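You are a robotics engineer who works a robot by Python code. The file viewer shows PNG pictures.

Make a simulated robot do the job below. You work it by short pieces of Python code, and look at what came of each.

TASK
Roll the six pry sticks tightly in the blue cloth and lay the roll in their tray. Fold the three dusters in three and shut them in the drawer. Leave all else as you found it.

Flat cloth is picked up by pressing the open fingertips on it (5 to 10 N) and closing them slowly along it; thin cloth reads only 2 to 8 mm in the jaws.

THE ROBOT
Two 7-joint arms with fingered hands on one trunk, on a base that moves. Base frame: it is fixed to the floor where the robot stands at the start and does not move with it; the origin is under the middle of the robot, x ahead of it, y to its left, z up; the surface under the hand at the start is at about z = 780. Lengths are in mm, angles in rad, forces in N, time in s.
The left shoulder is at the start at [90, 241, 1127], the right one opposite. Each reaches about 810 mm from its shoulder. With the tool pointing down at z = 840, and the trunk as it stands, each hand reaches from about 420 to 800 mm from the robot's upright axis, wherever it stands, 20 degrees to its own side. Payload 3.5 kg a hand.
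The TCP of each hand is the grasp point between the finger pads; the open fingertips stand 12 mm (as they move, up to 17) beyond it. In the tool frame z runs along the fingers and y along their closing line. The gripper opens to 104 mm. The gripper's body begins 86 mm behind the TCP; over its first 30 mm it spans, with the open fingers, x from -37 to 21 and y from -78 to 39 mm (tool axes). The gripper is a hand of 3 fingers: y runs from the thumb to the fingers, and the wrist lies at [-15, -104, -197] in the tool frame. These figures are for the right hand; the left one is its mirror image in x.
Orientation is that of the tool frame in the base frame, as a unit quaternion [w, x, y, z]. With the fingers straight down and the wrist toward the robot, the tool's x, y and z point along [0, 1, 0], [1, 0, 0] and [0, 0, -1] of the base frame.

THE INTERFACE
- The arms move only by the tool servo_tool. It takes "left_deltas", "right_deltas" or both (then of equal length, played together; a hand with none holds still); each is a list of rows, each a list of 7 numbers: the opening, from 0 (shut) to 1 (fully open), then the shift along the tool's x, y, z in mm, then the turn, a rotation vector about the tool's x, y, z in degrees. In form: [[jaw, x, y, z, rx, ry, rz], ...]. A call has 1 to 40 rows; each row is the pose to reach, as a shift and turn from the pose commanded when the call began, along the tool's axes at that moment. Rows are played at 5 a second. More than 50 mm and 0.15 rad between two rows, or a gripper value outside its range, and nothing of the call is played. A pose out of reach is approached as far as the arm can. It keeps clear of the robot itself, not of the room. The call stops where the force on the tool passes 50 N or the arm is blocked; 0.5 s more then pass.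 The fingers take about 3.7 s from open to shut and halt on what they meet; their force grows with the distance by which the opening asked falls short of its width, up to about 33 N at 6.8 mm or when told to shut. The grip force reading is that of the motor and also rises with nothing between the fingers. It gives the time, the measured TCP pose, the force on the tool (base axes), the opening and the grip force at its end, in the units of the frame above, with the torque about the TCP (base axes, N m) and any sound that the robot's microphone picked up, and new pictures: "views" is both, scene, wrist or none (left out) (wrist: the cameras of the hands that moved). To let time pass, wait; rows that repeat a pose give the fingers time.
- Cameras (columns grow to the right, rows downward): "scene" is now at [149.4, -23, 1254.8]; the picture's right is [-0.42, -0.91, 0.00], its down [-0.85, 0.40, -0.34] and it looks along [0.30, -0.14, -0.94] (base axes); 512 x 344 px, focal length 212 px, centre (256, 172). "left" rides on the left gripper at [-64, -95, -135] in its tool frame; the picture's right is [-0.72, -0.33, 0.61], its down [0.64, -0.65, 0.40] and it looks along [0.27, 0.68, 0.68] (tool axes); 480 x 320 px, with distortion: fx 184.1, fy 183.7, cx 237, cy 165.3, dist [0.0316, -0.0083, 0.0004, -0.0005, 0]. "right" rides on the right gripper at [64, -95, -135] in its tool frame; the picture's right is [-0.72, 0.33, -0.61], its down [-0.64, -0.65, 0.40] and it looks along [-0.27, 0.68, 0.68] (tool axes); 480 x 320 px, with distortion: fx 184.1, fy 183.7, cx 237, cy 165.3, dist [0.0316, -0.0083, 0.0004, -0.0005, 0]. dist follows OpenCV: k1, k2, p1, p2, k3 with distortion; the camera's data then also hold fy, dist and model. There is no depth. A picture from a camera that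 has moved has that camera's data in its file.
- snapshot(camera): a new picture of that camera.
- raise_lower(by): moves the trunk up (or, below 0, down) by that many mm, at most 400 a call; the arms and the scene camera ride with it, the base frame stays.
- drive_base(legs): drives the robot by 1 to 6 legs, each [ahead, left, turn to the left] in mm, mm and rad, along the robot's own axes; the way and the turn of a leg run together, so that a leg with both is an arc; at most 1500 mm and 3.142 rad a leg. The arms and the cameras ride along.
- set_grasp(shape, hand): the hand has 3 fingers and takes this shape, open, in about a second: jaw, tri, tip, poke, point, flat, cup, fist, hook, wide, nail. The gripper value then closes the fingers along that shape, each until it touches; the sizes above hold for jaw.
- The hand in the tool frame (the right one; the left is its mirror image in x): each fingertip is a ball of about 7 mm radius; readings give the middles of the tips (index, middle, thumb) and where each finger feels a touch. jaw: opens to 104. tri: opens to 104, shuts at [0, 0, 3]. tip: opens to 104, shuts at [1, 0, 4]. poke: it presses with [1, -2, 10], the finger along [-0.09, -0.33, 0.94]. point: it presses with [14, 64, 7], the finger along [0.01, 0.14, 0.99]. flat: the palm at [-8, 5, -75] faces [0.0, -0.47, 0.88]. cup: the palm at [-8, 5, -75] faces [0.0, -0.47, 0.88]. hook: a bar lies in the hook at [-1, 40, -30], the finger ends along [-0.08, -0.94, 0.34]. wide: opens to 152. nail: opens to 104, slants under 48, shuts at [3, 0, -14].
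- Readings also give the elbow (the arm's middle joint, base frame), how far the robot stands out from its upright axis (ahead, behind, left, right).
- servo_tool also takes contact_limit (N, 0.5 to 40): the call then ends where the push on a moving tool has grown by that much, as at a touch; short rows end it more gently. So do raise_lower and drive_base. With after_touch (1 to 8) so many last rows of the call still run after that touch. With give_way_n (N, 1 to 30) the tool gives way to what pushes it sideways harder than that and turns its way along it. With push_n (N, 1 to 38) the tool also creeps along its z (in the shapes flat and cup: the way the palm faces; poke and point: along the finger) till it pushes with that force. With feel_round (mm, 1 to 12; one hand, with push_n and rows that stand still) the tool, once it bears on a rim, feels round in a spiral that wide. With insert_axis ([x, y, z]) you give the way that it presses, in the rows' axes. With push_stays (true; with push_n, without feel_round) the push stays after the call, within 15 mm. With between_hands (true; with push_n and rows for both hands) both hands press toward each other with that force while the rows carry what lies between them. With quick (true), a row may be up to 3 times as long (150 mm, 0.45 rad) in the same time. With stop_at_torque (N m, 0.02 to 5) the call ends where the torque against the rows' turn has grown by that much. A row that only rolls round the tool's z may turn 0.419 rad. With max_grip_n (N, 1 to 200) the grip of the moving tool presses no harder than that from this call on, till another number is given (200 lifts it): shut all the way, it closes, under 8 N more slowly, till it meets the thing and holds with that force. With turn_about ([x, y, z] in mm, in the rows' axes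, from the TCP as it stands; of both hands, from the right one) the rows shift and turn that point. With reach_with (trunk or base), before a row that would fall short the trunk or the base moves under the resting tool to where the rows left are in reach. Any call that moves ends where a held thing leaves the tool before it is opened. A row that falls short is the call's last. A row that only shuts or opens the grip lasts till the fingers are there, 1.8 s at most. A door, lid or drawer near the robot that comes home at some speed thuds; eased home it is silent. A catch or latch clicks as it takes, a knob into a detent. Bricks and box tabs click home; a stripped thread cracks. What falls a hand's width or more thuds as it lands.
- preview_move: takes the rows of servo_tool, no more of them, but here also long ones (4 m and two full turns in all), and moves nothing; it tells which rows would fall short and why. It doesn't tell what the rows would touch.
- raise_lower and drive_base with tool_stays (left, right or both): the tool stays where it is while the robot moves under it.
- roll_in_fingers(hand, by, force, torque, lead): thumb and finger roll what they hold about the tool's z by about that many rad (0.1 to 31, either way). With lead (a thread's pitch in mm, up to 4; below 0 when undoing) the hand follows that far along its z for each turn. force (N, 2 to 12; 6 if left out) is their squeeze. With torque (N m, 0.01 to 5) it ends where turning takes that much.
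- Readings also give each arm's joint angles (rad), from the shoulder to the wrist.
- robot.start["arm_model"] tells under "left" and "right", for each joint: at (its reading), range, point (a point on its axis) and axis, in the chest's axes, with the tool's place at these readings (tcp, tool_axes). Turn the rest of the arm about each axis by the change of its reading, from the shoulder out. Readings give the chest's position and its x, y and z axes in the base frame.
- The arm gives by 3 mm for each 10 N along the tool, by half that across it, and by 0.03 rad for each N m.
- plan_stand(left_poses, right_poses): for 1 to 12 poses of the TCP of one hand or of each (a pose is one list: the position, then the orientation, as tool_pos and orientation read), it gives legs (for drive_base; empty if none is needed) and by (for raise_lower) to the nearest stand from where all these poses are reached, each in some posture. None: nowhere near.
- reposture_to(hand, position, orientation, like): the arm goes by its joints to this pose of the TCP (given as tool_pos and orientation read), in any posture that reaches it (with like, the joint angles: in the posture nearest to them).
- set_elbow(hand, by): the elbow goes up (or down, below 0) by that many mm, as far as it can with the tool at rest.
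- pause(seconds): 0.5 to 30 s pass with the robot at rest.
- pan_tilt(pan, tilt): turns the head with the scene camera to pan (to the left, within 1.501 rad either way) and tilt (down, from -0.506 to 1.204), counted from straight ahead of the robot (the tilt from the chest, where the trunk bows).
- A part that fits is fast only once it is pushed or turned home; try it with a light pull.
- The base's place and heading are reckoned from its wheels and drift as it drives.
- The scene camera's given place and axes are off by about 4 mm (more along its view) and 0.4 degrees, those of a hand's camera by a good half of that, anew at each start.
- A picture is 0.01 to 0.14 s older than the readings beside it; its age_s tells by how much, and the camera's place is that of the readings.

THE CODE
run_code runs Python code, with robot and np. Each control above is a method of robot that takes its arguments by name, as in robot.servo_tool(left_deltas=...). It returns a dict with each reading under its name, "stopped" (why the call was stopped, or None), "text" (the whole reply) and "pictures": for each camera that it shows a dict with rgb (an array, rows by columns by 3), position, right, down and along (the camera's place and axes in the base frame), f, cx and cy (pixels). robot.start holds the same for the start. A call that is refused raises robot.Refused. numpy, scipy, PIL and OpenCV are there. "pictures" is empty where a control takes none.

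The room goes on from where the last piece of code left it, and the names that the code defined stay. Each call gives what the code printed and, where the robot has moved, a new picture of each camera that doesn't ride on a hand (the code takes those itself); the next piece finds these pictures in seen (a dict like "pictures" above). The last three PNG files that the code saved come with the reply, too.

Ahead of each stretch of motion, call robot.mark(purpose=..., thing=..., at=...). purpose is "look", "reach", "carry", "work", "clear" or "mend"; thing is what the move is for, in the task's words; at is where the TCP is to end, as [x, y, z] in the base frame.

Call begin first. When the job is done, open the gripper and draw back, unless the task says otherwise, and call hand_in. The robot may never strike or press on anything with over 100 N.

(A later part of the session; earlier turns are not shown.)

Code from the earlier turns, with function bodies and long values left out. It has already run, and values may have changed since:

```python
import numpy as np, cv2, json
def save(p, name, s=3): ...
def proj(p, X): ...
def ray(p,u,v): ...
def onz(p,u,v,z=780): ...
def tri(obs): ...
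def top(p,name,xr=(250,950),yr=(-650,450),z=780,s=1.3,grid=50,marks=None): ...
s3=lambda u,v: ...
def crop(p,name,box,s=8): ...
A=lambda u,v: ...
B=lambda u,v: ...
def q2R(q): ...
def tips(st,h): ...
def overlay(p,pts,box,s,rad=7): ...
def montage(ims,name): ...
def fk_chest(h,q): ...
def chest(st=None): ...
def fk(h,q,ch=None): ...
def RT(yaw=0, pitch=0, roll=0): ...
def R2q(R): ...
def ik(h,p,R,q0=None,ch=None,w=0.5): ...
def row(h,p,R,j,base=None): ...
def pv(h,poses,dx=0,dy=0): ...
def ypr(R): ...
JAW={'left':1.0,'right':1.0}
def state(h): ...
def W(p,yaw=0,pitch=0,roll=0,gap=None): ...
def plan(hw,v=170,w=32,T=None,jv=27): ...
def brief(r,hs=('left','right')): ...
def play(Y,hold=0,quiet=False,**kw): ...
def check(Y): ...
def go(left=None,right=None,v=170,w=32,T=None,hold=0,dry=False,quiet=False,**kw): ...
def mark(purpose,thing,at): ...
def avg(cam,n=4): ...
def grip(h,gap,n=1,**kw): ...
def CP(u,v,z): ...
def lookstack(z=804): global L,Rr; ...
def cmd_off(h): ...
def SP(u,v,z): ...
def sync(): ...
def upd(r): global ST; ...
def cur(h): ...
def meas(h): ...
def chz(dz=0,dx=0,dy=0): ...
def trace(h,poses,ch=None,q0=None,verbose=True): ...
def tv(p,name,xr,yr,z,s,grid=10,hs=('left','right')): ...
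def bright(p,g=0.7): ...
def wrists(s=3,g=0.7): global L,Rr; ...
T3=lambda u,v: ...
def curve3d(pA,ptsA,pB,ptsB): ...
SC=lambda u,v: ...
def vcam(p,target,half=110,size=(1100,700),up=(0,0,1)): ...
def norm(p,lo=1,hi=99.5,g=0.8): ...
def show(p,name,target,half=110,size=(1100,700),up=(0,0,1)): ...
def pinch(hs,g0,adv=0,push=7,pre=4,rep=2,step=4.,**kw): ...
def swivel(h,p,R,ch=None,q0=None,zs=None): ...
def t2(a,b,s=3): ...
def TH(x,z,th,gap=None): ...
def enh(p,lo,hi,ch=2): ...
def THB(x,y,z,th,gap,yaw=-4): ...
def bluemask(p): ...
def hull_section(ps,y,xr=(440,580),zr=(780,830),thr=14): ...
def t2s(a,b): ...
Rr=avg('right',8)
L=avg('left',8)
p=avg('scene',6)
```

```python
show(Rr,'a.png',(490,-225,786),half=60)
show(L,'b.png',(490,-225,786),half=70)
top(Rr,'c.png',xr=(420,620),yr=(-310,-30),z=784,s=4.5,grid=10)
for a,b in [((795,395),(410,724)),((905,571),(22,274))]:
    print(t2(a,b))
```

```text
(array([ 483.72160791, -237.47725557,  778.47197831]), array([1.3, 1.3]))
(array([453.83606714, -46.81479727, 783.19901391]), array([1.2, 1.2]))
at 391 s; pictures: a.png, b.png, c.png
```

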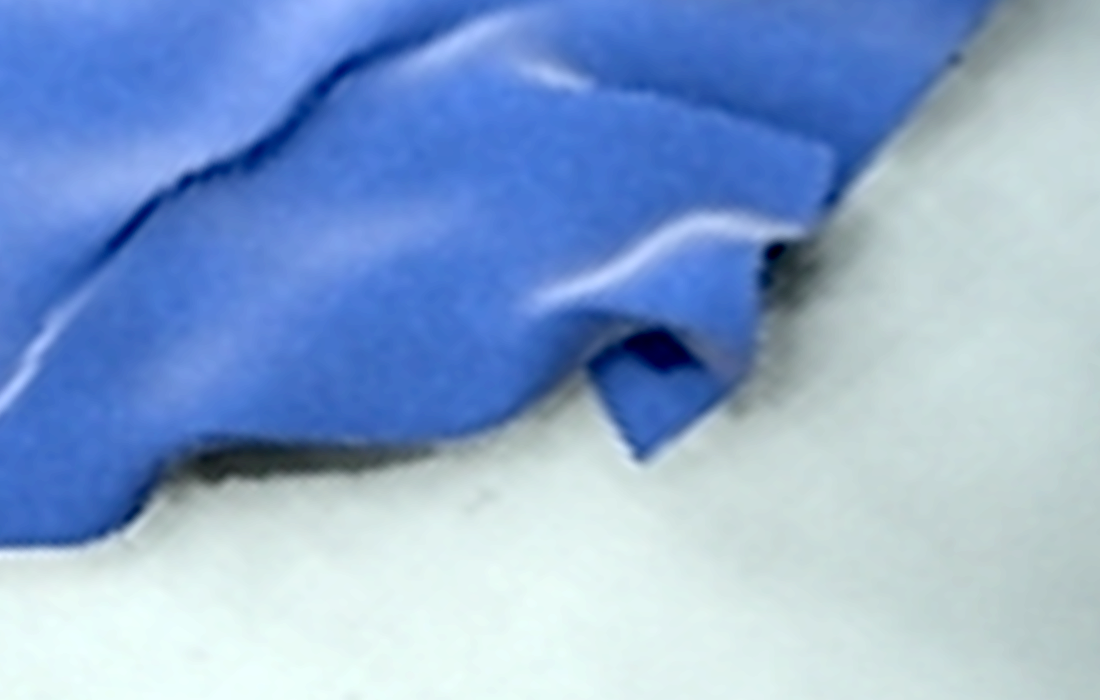

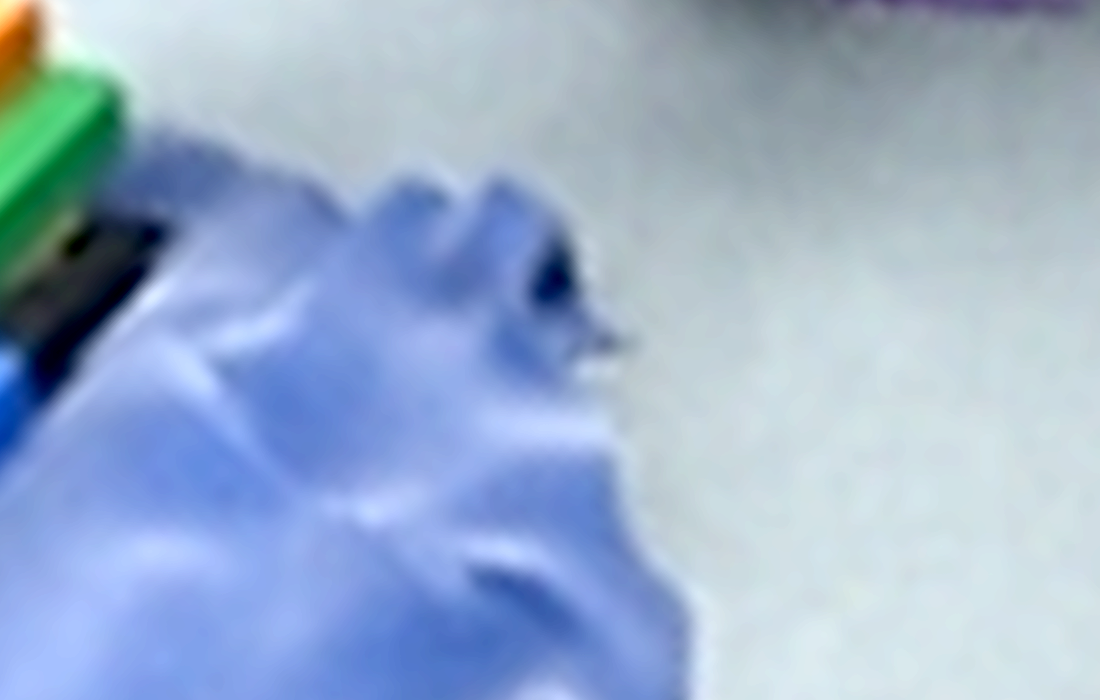

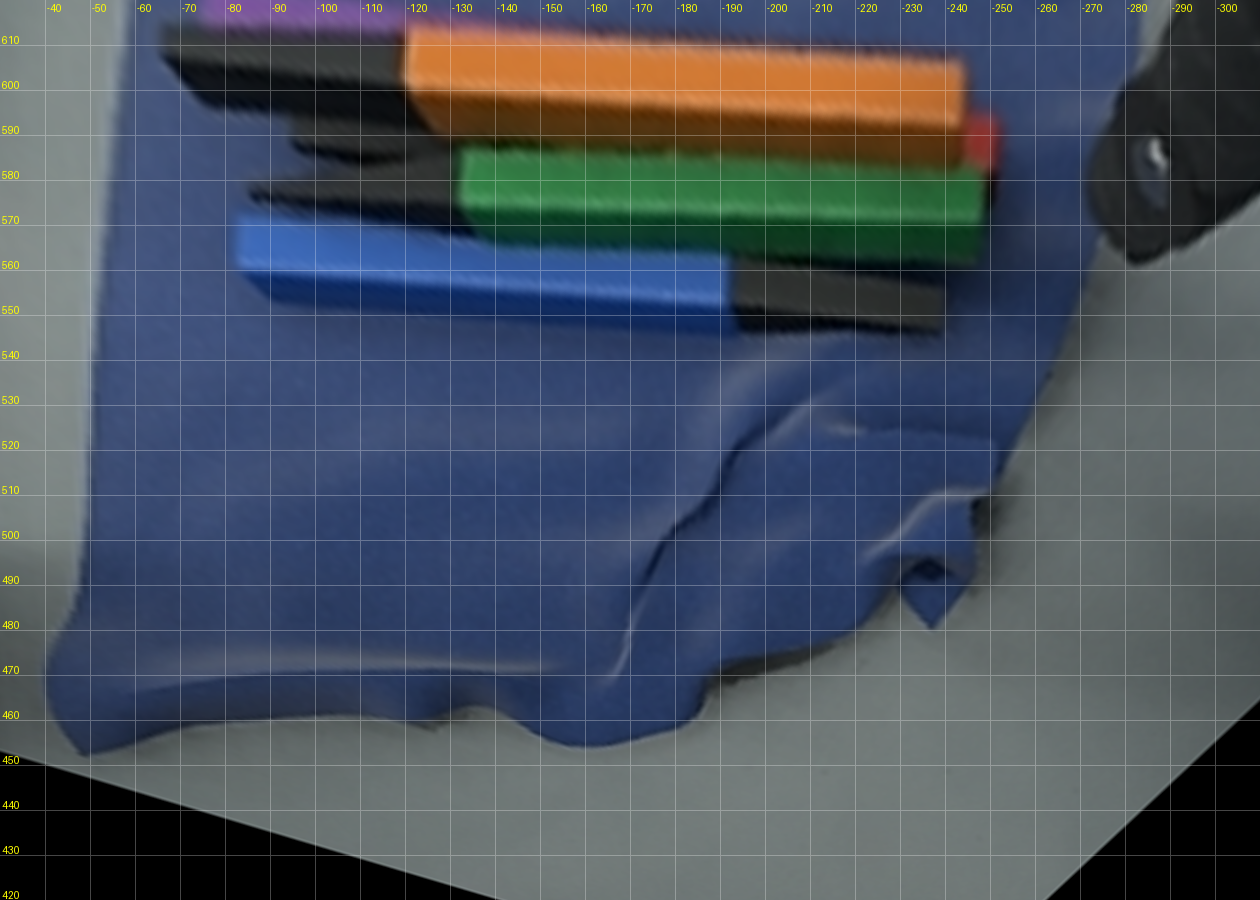

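```python
print('right')
q=trace('right',[W((505,-240,850),55,12),W((492,-212,803),75,15),W((445,-246,803),80,15),W((445,-275,795),86,1),W((380,-250,805),86,1),W((440,-255,880),86,1),W((555,-262,800),86,1),W((635,-285,795),86,1),W((530,-262,880),86,1),W((460,-255,800),86,1)])
print('left')
q=trace('left',[W((466,-50,795),-94,1),W((395,-60,805),-94,1),W((455,-65,880),-94,1),W((570,-75,800),-94,1),W((650,-58,795),-94,1),W((545,-75,880),-94,1),W((475,-68,800),-94,1)])
```

```text
right
   r [ 505 -240  850   55   12    0] err 0.0 margin 0.83 j6 elb [ 163. -410.  976.] q4 1.66 q6 -1.18
   r [ 492 -212  803   75   15    0] err 0.0 margin 0.69 j6 elb [ 188. -382.  970.] q4 1.38 q6 -1.32
   r [ 445 -246  803   80   15    0] err 0.0 margin 0.62 j6 elb [ 154. -410.  973.] q4 1.48 q6 -1.39
   r [ 445 -275  795   86    1    0] err 0.0 margin 0.53 j6 elb [ 175. -418.  988.] q4 1.48 q6 -1.48
   r [ 380 -250  805   86    1    0] err 0.0 margin 0.58 j6 elb [ 119. -437.  983.] q4 1.82 q6 -1.43
   r [ 440 -255  880   86    1    0] err 0.0 margin 0.40 j6 elb [ 185. -430. 1004.] q4 1.71 q6 -1.60
   r [ 555 -262  800   86    1    0] err 0.0 margin 0.52 j6 elb [ 286. -353. 1034.] q4 0.80 q6 -1.49
   r [ 635 -285  795   86    1    0] err 42.9 margin 0.16 j4 elb [ 340. -313. 1103.] q4 0.20 q6 -1.37
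   r [ 530 -262  880   86    1    0] err 58.7 margin 0.01 j4 elb [ 354. -309. 1148.] q4 0.04 q6 -1.61
   r [ 460 -255  800   86    1    0] err 88.2 margin 0.01 j4 elb [ 335. -312. 1091.] q4 0.04 q6 -1.53
left
   l [466 -50 795 -94   1   0] err 0.0 margin 0.60 j2 elb [ 343.  273. 1093.] q4 1.20 q6 -0.71
   l [395 -60 805 -94   1   0] err 0.0 margin 0.68 j2 elb [ 343.  297. 1101.] q4 1.56 q6 -0.61
   l [455 -65 880 -94   1   0] err 0.0 margin 0.65 j2 elb [ 355.  286. 1133.] q4 1.42 q6 -0.80
   l [570 -75 800 -94   1   0] err 19.3 margin 0.14 j2 elb [ 328.  135. 1100.] q4 0.20 q6 -1.01
   l [650 -58 795 -94   1   0] err 74.9 margin 0.16 j4 elb [ 336.  152. 1105.] q4 0.20 q6 -0.97
   l [545 -75 880 -94   1   0] err 0.0 margin 0.38 j2 elb [ 356.  206. 1134.] q4 0.75 q6 -0.98
   l [475 -68 800 -94   1   0] err 0.0 margin 0.53 j2 elb [ 346.  251. 1096.] q4 1.11 q6 -0.72
at 391 s; pictures: none, as the robot has not moved
```

```python
print(robot.start['chest position'],robot.start['chest axes'],robot.start['stands out'], robot.start['trunk travel left (down, up)'])
ch0=(np.array(robot.start['chest position']),np.array(robot.start['chest axes']).T)
print(chest())
print('right')
q=trace('right',[W((505,-240,850),55,12),W((492,-212,803),75,15),W((445,-246,803),80,15),W((445,-275,795),86,1),W((380,-250,805),86,1),W((440,-255,880),86,1),W((555,-262,800),86,1),W((625,-285,795),76,1),W((520,-262,880),80,1),W((450,-255,800),86,1)],ch=ch0)
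print('left')
q=trace('left',[W((466,-50,795),-94,1),W((395,-60,805),-94,1),W((455,-65,880),-94,1),W((570,-75,800),-94,1),W((636,-58,795),-74,1),W((545,-75,880),-84,1),W((475,-68,800),-94,1)],ch=ch0)
```

```text
[70.2, -0.0, 1131.4] [[0.9808, 0.0, -0.195], [0.0, 1.0, 0.0], [0.195, 0.0, 0.9808]] [640.0, 240.0, 400.0, 550.0] [-225.0, 529.0]
(array([  44.7,    0. , 1209.9]), array([[ 0.9923,  0.    ,  0.1242],
       [ 0.    ,  1.    ,  0.    ],
       [-0.1242,  0.    ,  0.9923]]))
right
   r [ 505 -240  850   55   12    0] err 0.0 margin 0.60 j4 elb [ 185. -435.  916.] q4 1.91 q6 -1.30
   r [ 492 -212  803   75   15    0] err 0.0 margin 0.61 j6 elb [ 199. -411.  902.] q4 1.69 q6 -1.39
   r [ 445 -246  803   80   15    0] err 0.0 margin 0.55 j6 elb [ 162. -437.  908.] q4 1.78 q6 -1.46
   r [ 445 -275  795   86    1    0] err 0.0 margin 0.42 j6 elb [ 187. -446.  927.] q4 1.76 q6 -1.58
   r [ 380 -250  805   86    1    0] err 0.0 margin 0.44 j4 elb [ 138. -460.  924.] q4 2.08 q6 -1.54
   r [ 440 -255  880   86    1    0] err 0.0 margin 0.29 j6 elb [ 214. -448.  946.] q4 1.91 q6 -1.72
   r [ 555 -262  800   86    1    0] err 0.0 margin 0.38 j6 elb [ 287. -391.  953.] q4 1.23 q6 -1.63
   r [ 625 -285  795   76    1    0] err 0.0 margin 0.50 j6 elb [ 336. -359.  996.] q4 0.73 q6 -1.51
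   r [ 520 -262  880   80    1    0] err 0.0 margin 0.32 j6 elb [ 266. -424.  963.] q4 1.58 q6 -1.69
   r [ 450 -255  800   86    1    0] err 0.0 margin 0.44 j6 elb [ 197. -441.  927.] q4 1.78 q6 -1.57
left
   l [466 -50 795 -94   1   0] err 0.0 margin 0.70 j2 elb [ 380.  303. 1066.] q4 1.52 q6 -0.72
   l [395 -60 805 -94   1   0] err 0.0 margin 0.69 j4 elb [ 378.  314. 1071.] q4 1.82 q6 -0.68
   l [455 -65 880 -94   1   0] err 0.0 margin 0.71 j2 elb [ 385.  304. 1099.] q4 1.64 q6 -0.87
   l [570 -75 800 -94   1   0] err 0.0 margin 0.38 j2 elb [ 379.  206. 1045.] q4 0.76 q6 -1.03
   l [636 -58 795 -74   1   0] err 0.0 margin 0.25 j2 elb [ 373.  165. 1052.] q4 0.37 q6 -0.93
   l [545 -75 880 -84   1   0] err 0.0 margin 0.57 j2 elb [ 390.  264. 1093.] q4 1.24 q6 -0.92
   l [475 -68 800 -94   1   0] err 0.0 margin 0.65 j2 elb [ 379.  286. 1050.] q4 1.44 q6 -0.81
at 391 s; pictures: none, as the robot has not moved
```

```python
def THW(h,p,yaw,pitch,gap,roll=0):
    # waypoint from the place of the thumb tip's centre
    R=RT(yaw,pitch,roll); t=np.array([0,-(gap/2+8),2.8])
    return W(np.array(p,float)-R@t,yaw,pitch,roll,gap=gap)
wr=THW('right',(484,-237,887),70,15,40)
print(wr)
mark('reach','blue cloth',(484,-211,815))
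r=go(left=[W((467,-50,892),-94,1,0,gap=42)],right=[wr],T=[1.5],max_grip_n=200)
r=upd(robot.raise_lower(by=-80)); brief(r)
wrists()
tv(Rr,'c.png',(420,560),(-310,-130),784,6)
```

```text
[ 4.93002391e+02 -2.12266135e+02  8.96951526e+02  7.00000000e+01
  1.50000000e+01  0.00000000e+00  3.84615385e-01]
t 392.8 stopped: None
  left [467.3, -49.6, 891.8] [-94.1   0.9   0.1] F [0.2, 0.2, -0.1] gap 39.0 grip 0.0 elb [357.0, 295.0, 1149.0]
  right [492.6, -212.0, 897.1] [70.  14.8  0. ] F [1.3, -0.6, 0.3] gap 36.6 grip 0.1 elb [190.0, -425.0, 1002.0]
  + left joints allow a turn about the tool's z of [1.047, -0.175]
  + right joints allow a turn about the tool's z of [2.443, -2.443]
t 394.3 stopped: None
  left [466.2, -49.6, 813.5] [-94.    0.9   0.1] F [-0.4, -0.7, 0.0] gap 39.0 grip 0.1 elb [347.0, 296.0, 974.0]
  right [492.5, -211.8, 818.9] [70.  14.7 -0.1] F [0.5, -0.1, 0.9] gap 36.6 grip 0.1 elb [194.0, -441.0, 924.0]
at 394 s; pictures: scene, a.png, b.png, c.png
```

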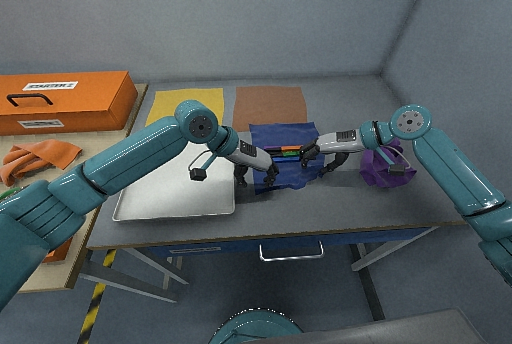

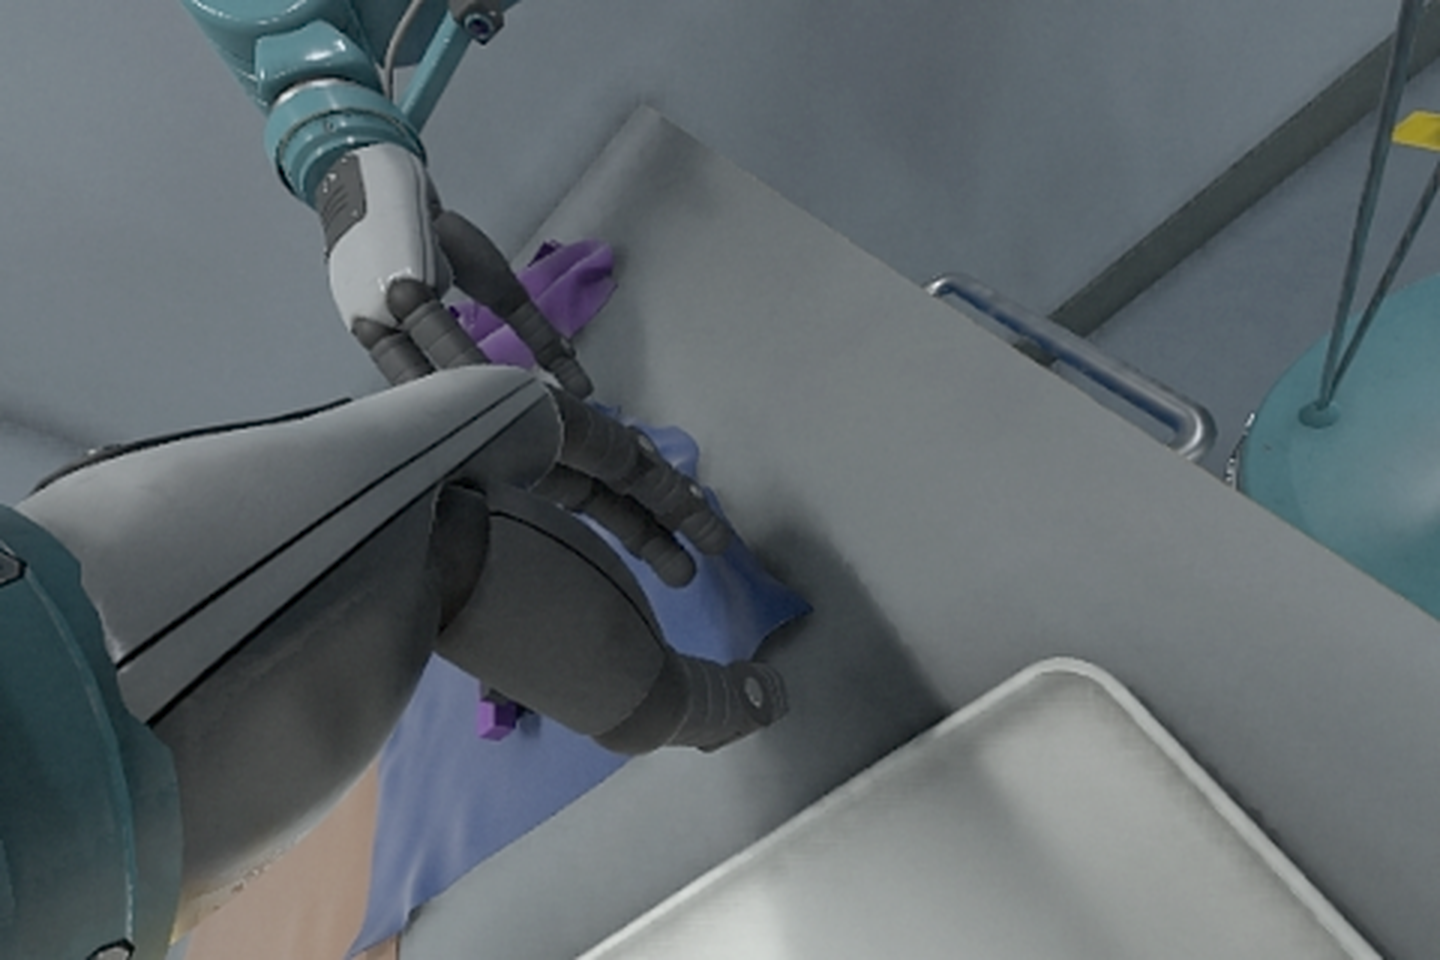

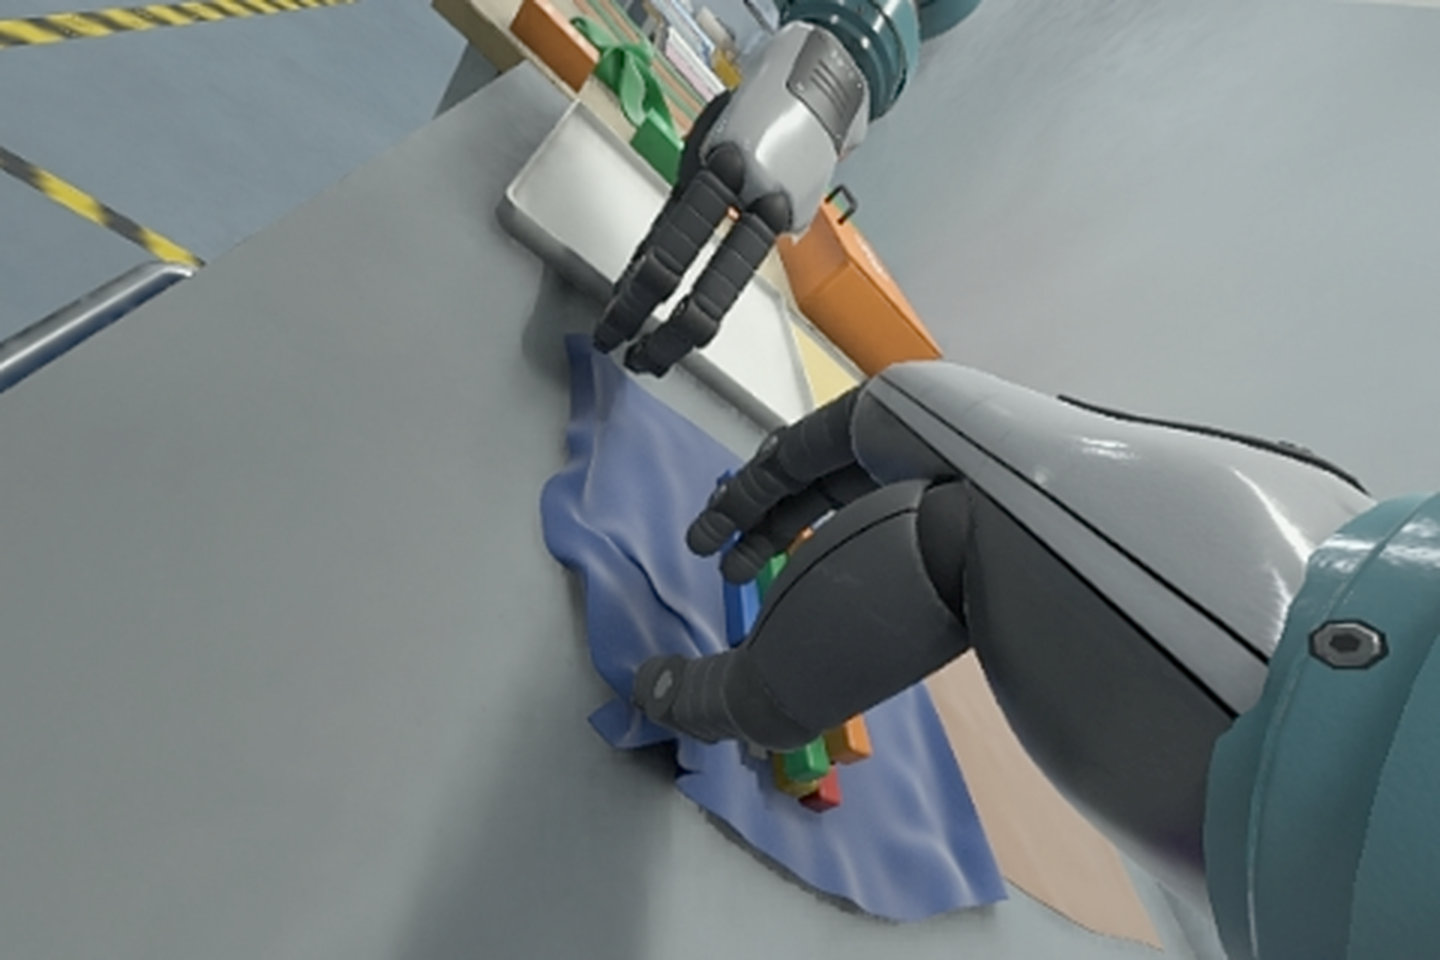

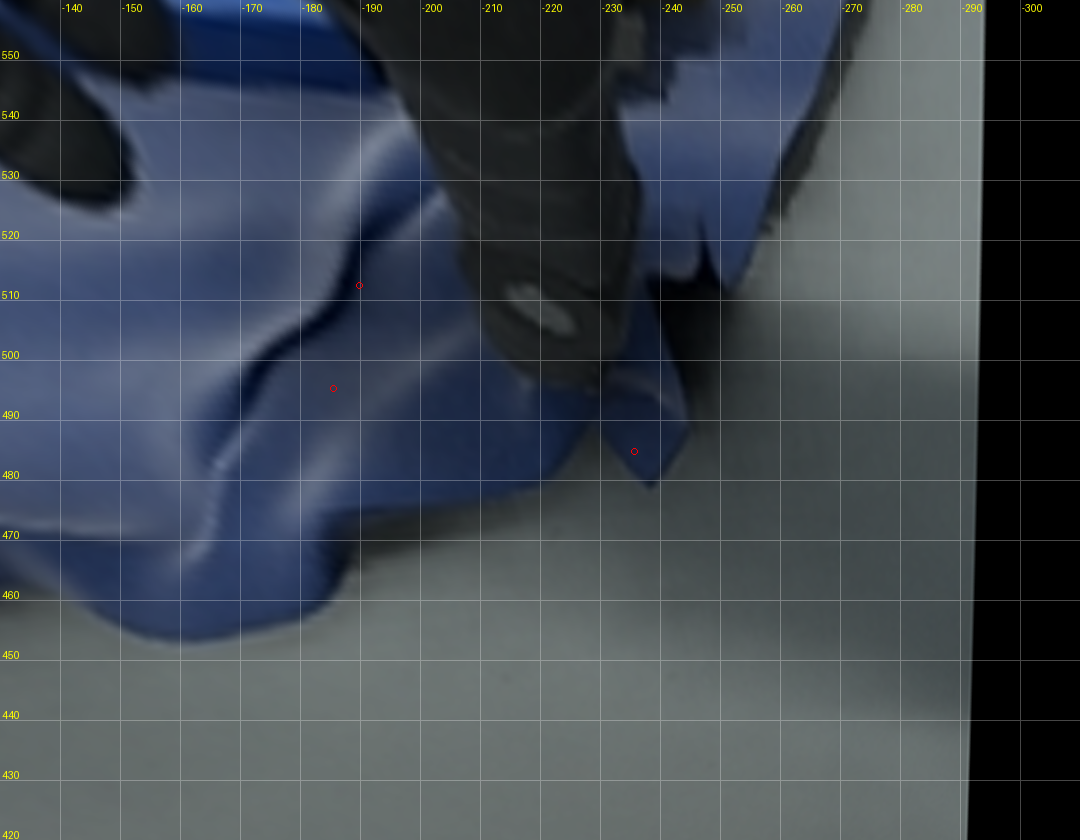

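```python
mark('work','blue cloth',(447,-245,799))
r=go(right=[THW('right',(484.5,-238,791),70,15,40)],T=[0.8])
r=go(right=[THW('right',(484.5,-238,790),70,15,40),THW('right',(483.5,-238.7,790),70,15,40),THW('right',(438,-269,790),78,15,40)],T=[0.4,0.4,1.6],push_n=4)
wrists()
tv(Rr,'c.png',(400,560),(-310,-130),784,6)
```

```text
t 395.6 stopped: None
  right [493.0, -213.4, 800.8] [69.9 15.3  0.1] F [0.5, 0.1, 0.7] gap 36.6 grip 0.0 elb [190.0, -438.0, 919.0]
  + right joints allow a turn about the tool's z of [2.269, -2.618]
t 398.5 stopped: None
  right [445.6, -241.3, 799.2] [78.2 14.8 -0.1] F [3.0, 1.9, 8.8] gap 38.7 grip 0.0 elb [160.0, -462.0, 931.0]
  + right_touch [None, None, [3.9, -29.7, 12.0]]
  + right joints allow a turn about the tool's z of [2.269, -2.618]
at 398 s; pictures: scene, a.png, b.png, c.png
```

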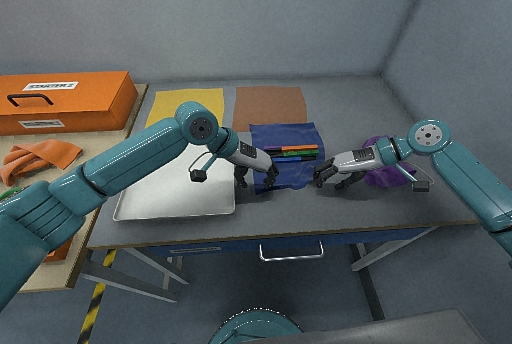

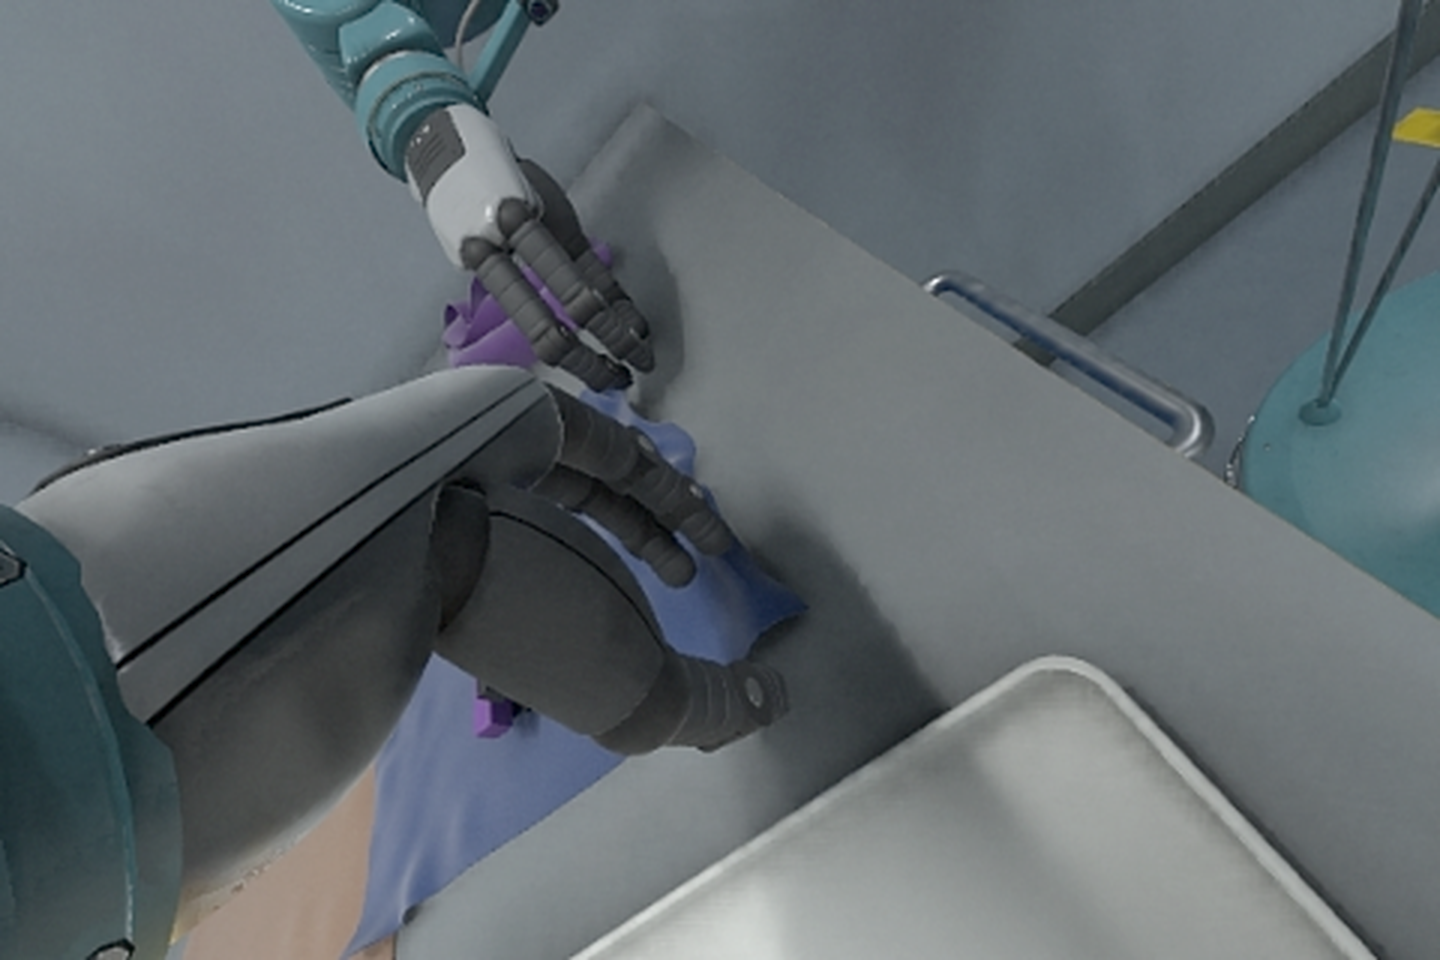

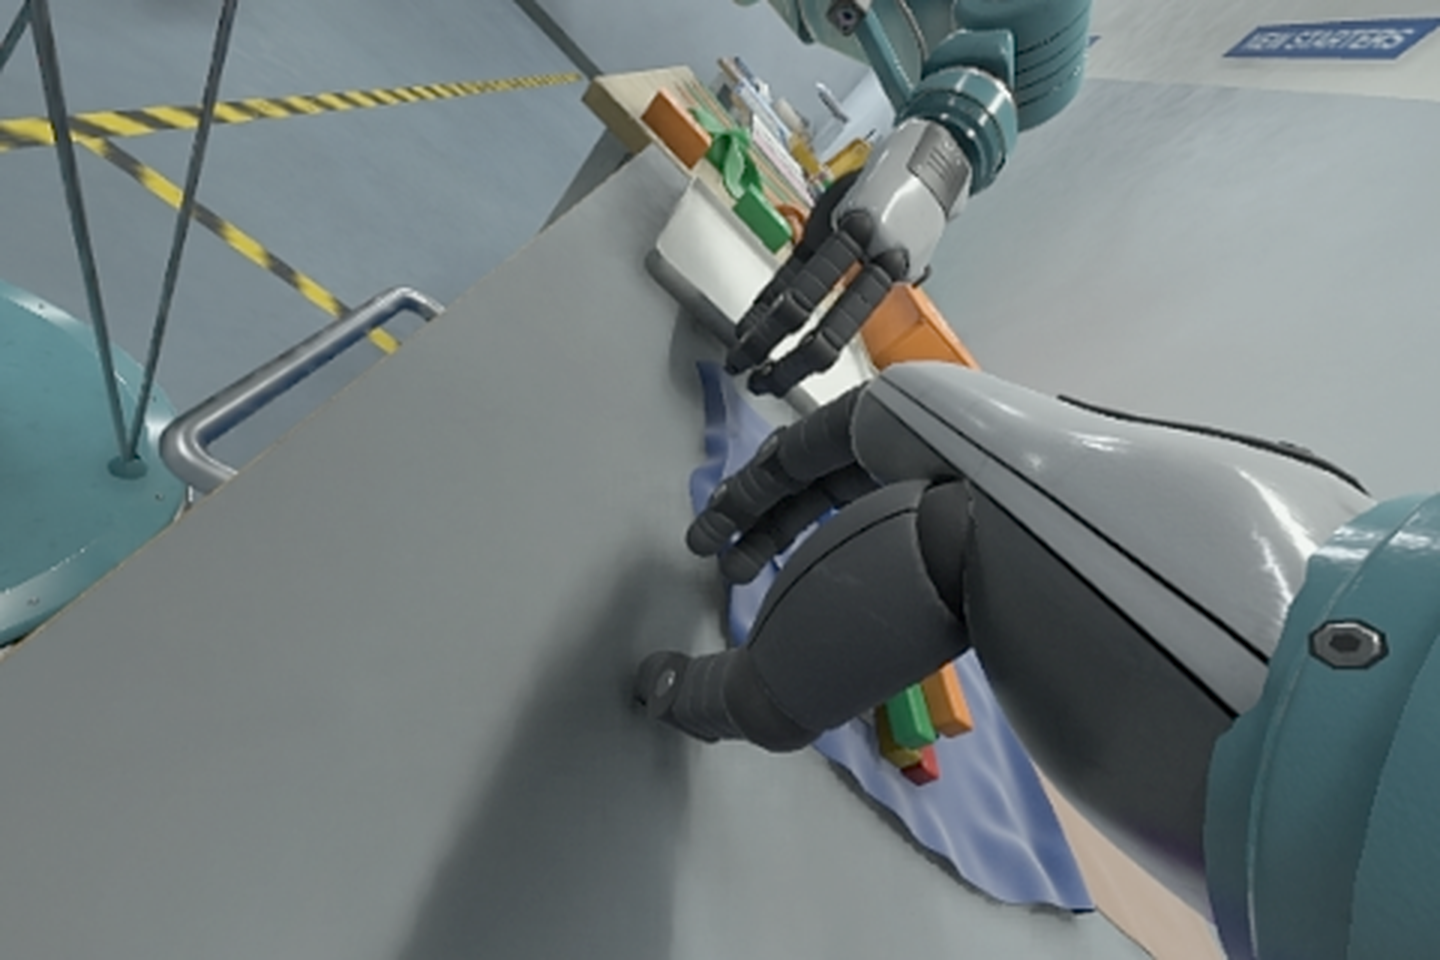

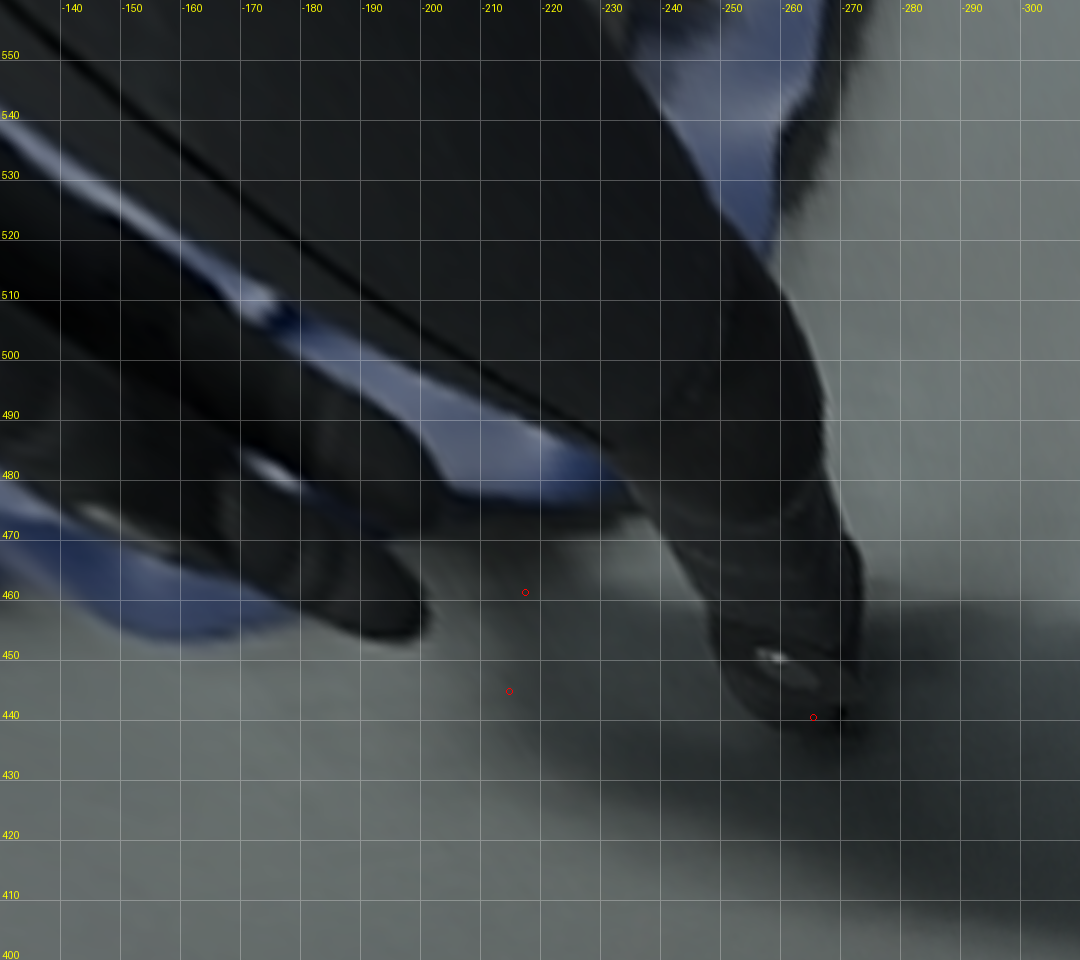

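```python
mark('reach','blue cloth',(484,-243,822))
r=go(right=[W((450,-243,815),80,10,0,gap=40),W((480,-245,828),84,2,0,gap=40)],T=[0.5,0.7])
wrists()
tv(Rr,'c.png',(420,560),(-310,-130),784,6)
show(Rr,'a.png',(490,-235,786),half=60)
```

```text
t 400.3 stopped: None
  right [479.8, -245.1, 827.7] [83.8  1.9  0.2] F [0.6, -0.1, -0.2] gap 39.3 grip 0.1 elb [228.0, -447.0, 952.0]
  + right joints allow a turn about the tool's z of [2.094, -2.443]
at 400 s; pictures: scene, b.png, c.png, a.png
```

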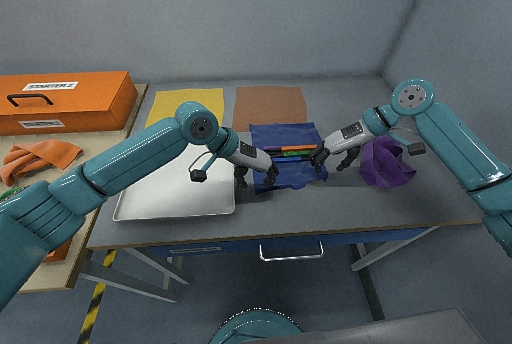

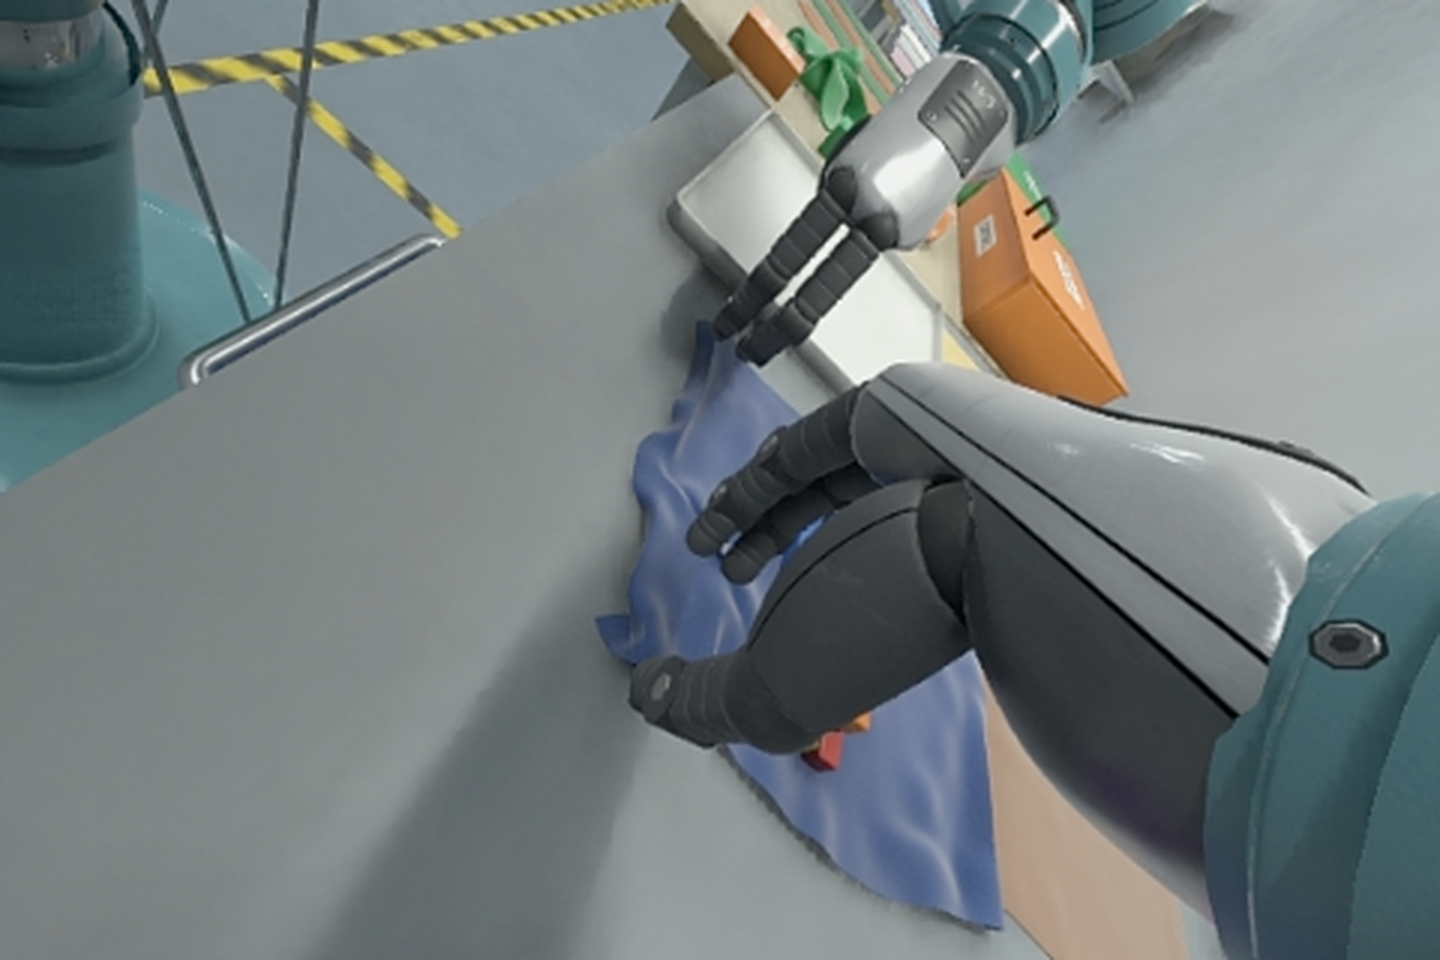

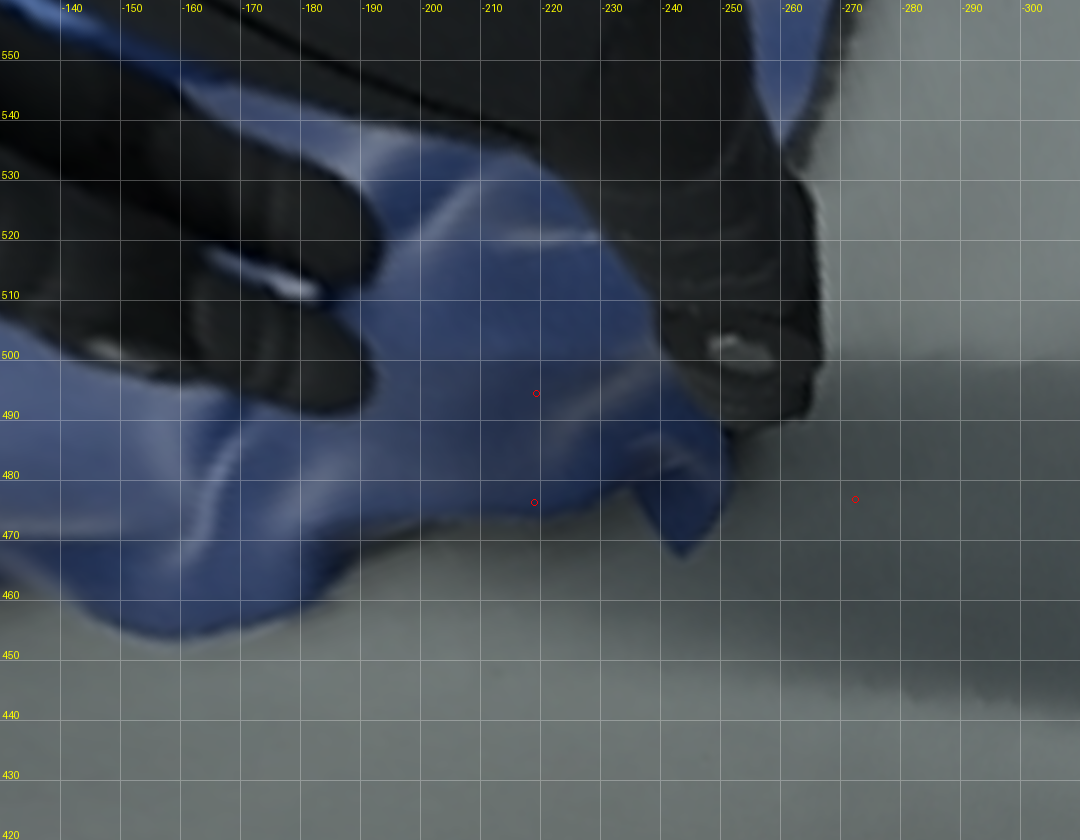

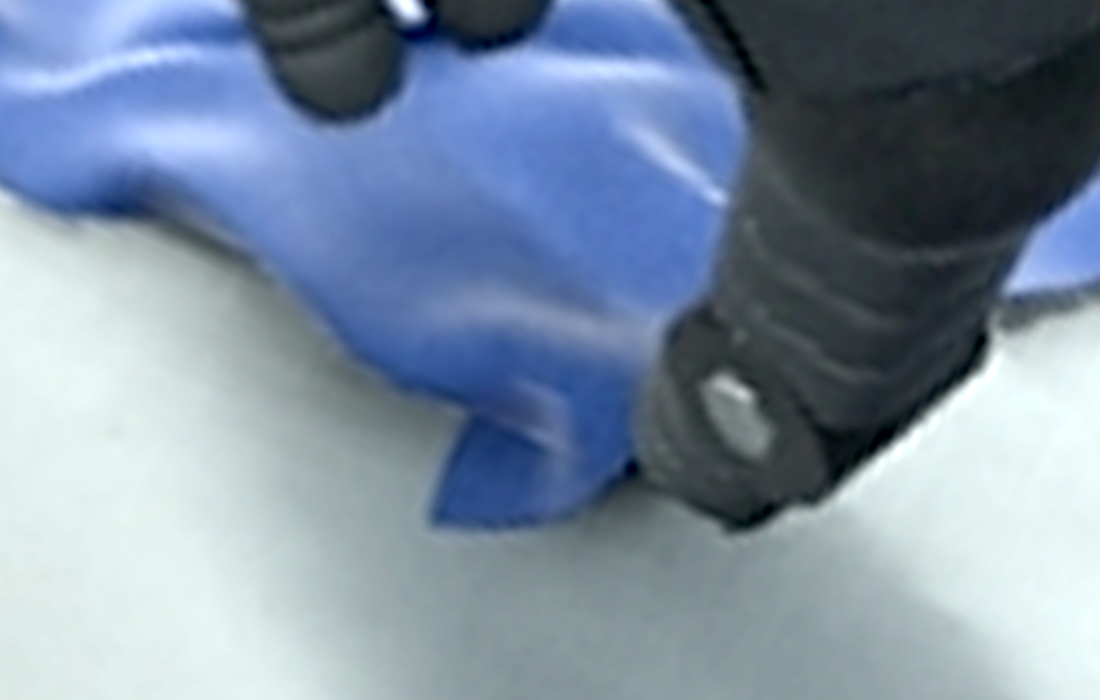

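```python
def pinch2(hs,adv=None,push=6,pre=2,step=3.4,**kw):
    adv=adv or {}
    g0={h:JAW[h]*104 for h in hs}; n=int(np.ceil(max(g0.values())/step))
    seq={h:[max(0.,min(g0[h],step*(n-1-i))) for i in range(n)] for h in hs}
    done=0
    for attempt in range(4):
        args={}
        for h in hs:
            f=lambda g:(1-g/g0[h])*adv.get(h,0)
            gcur=JAW[h]*104
            rows=[[JAW[h],0,0,0,0,0,0]]*pre+[[g/104.,0,f(g)-f(gcur),0,0,0,0] for g in seq[h][done:]]
            rows+=[rows[-1]]*2
            args[h+'_deltas']=rows
        r=upd(robot.servo_tool(**args,push_n=push,**kw)); brief(r,hs)
        if not r['stopped']: break
        k=int(r['stopped'].split('row ')[1].split()[0].strip(':'))
        i=max(0,min(n-1,done+k-1-pre))
        for h in hs: JAW[h]=seq[h][i]/104.
        done=min(i+1,n-1); pre=1
        if 'left the tool' not in r['stopped']: return r
    for h in hs: JAW[h]=0.
    return r
mark('reach','blue cloth',(481,-247,795))
r=go(left=[W((466,-48,808),-94,1,0,gap=42),W((466,-48,795),-94,1,0,gap=42)],right=[W((481,-247,810),85,1,0,gap=31),W((481,-247,795),86,1,0,gap=31)],T=[0.6,0.6])
wrists()
tv(Rr,'b.png',(420,560),(-310,-130),784,6)
tv(L,'c.png',(420,560),(-150,30),784,6)
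```

```text
t 401.9 stopped: None
  left [466.4, -48.1, 795.3] [-94.    0.9   0.1] F [-0.4, -0.6, 0.4] gap 39.0 grip 0.1 elb [342.0, 296.0, 967.0]
  right [481.0, -247.3, 795.2] [86.1  1.3  0.3] F [0.2, -0.5, 0.8] gap 29.7 grip 0.1 elb [227.0, -441.0, 944.0]
  + left joints allow a turn about the tool's z of [1.396, -2.094]
  + right joints allow a turn about the tool's z of [2.793, -2.443]
at 402 s; pictures: scene, a.png, b.png, c.png
```

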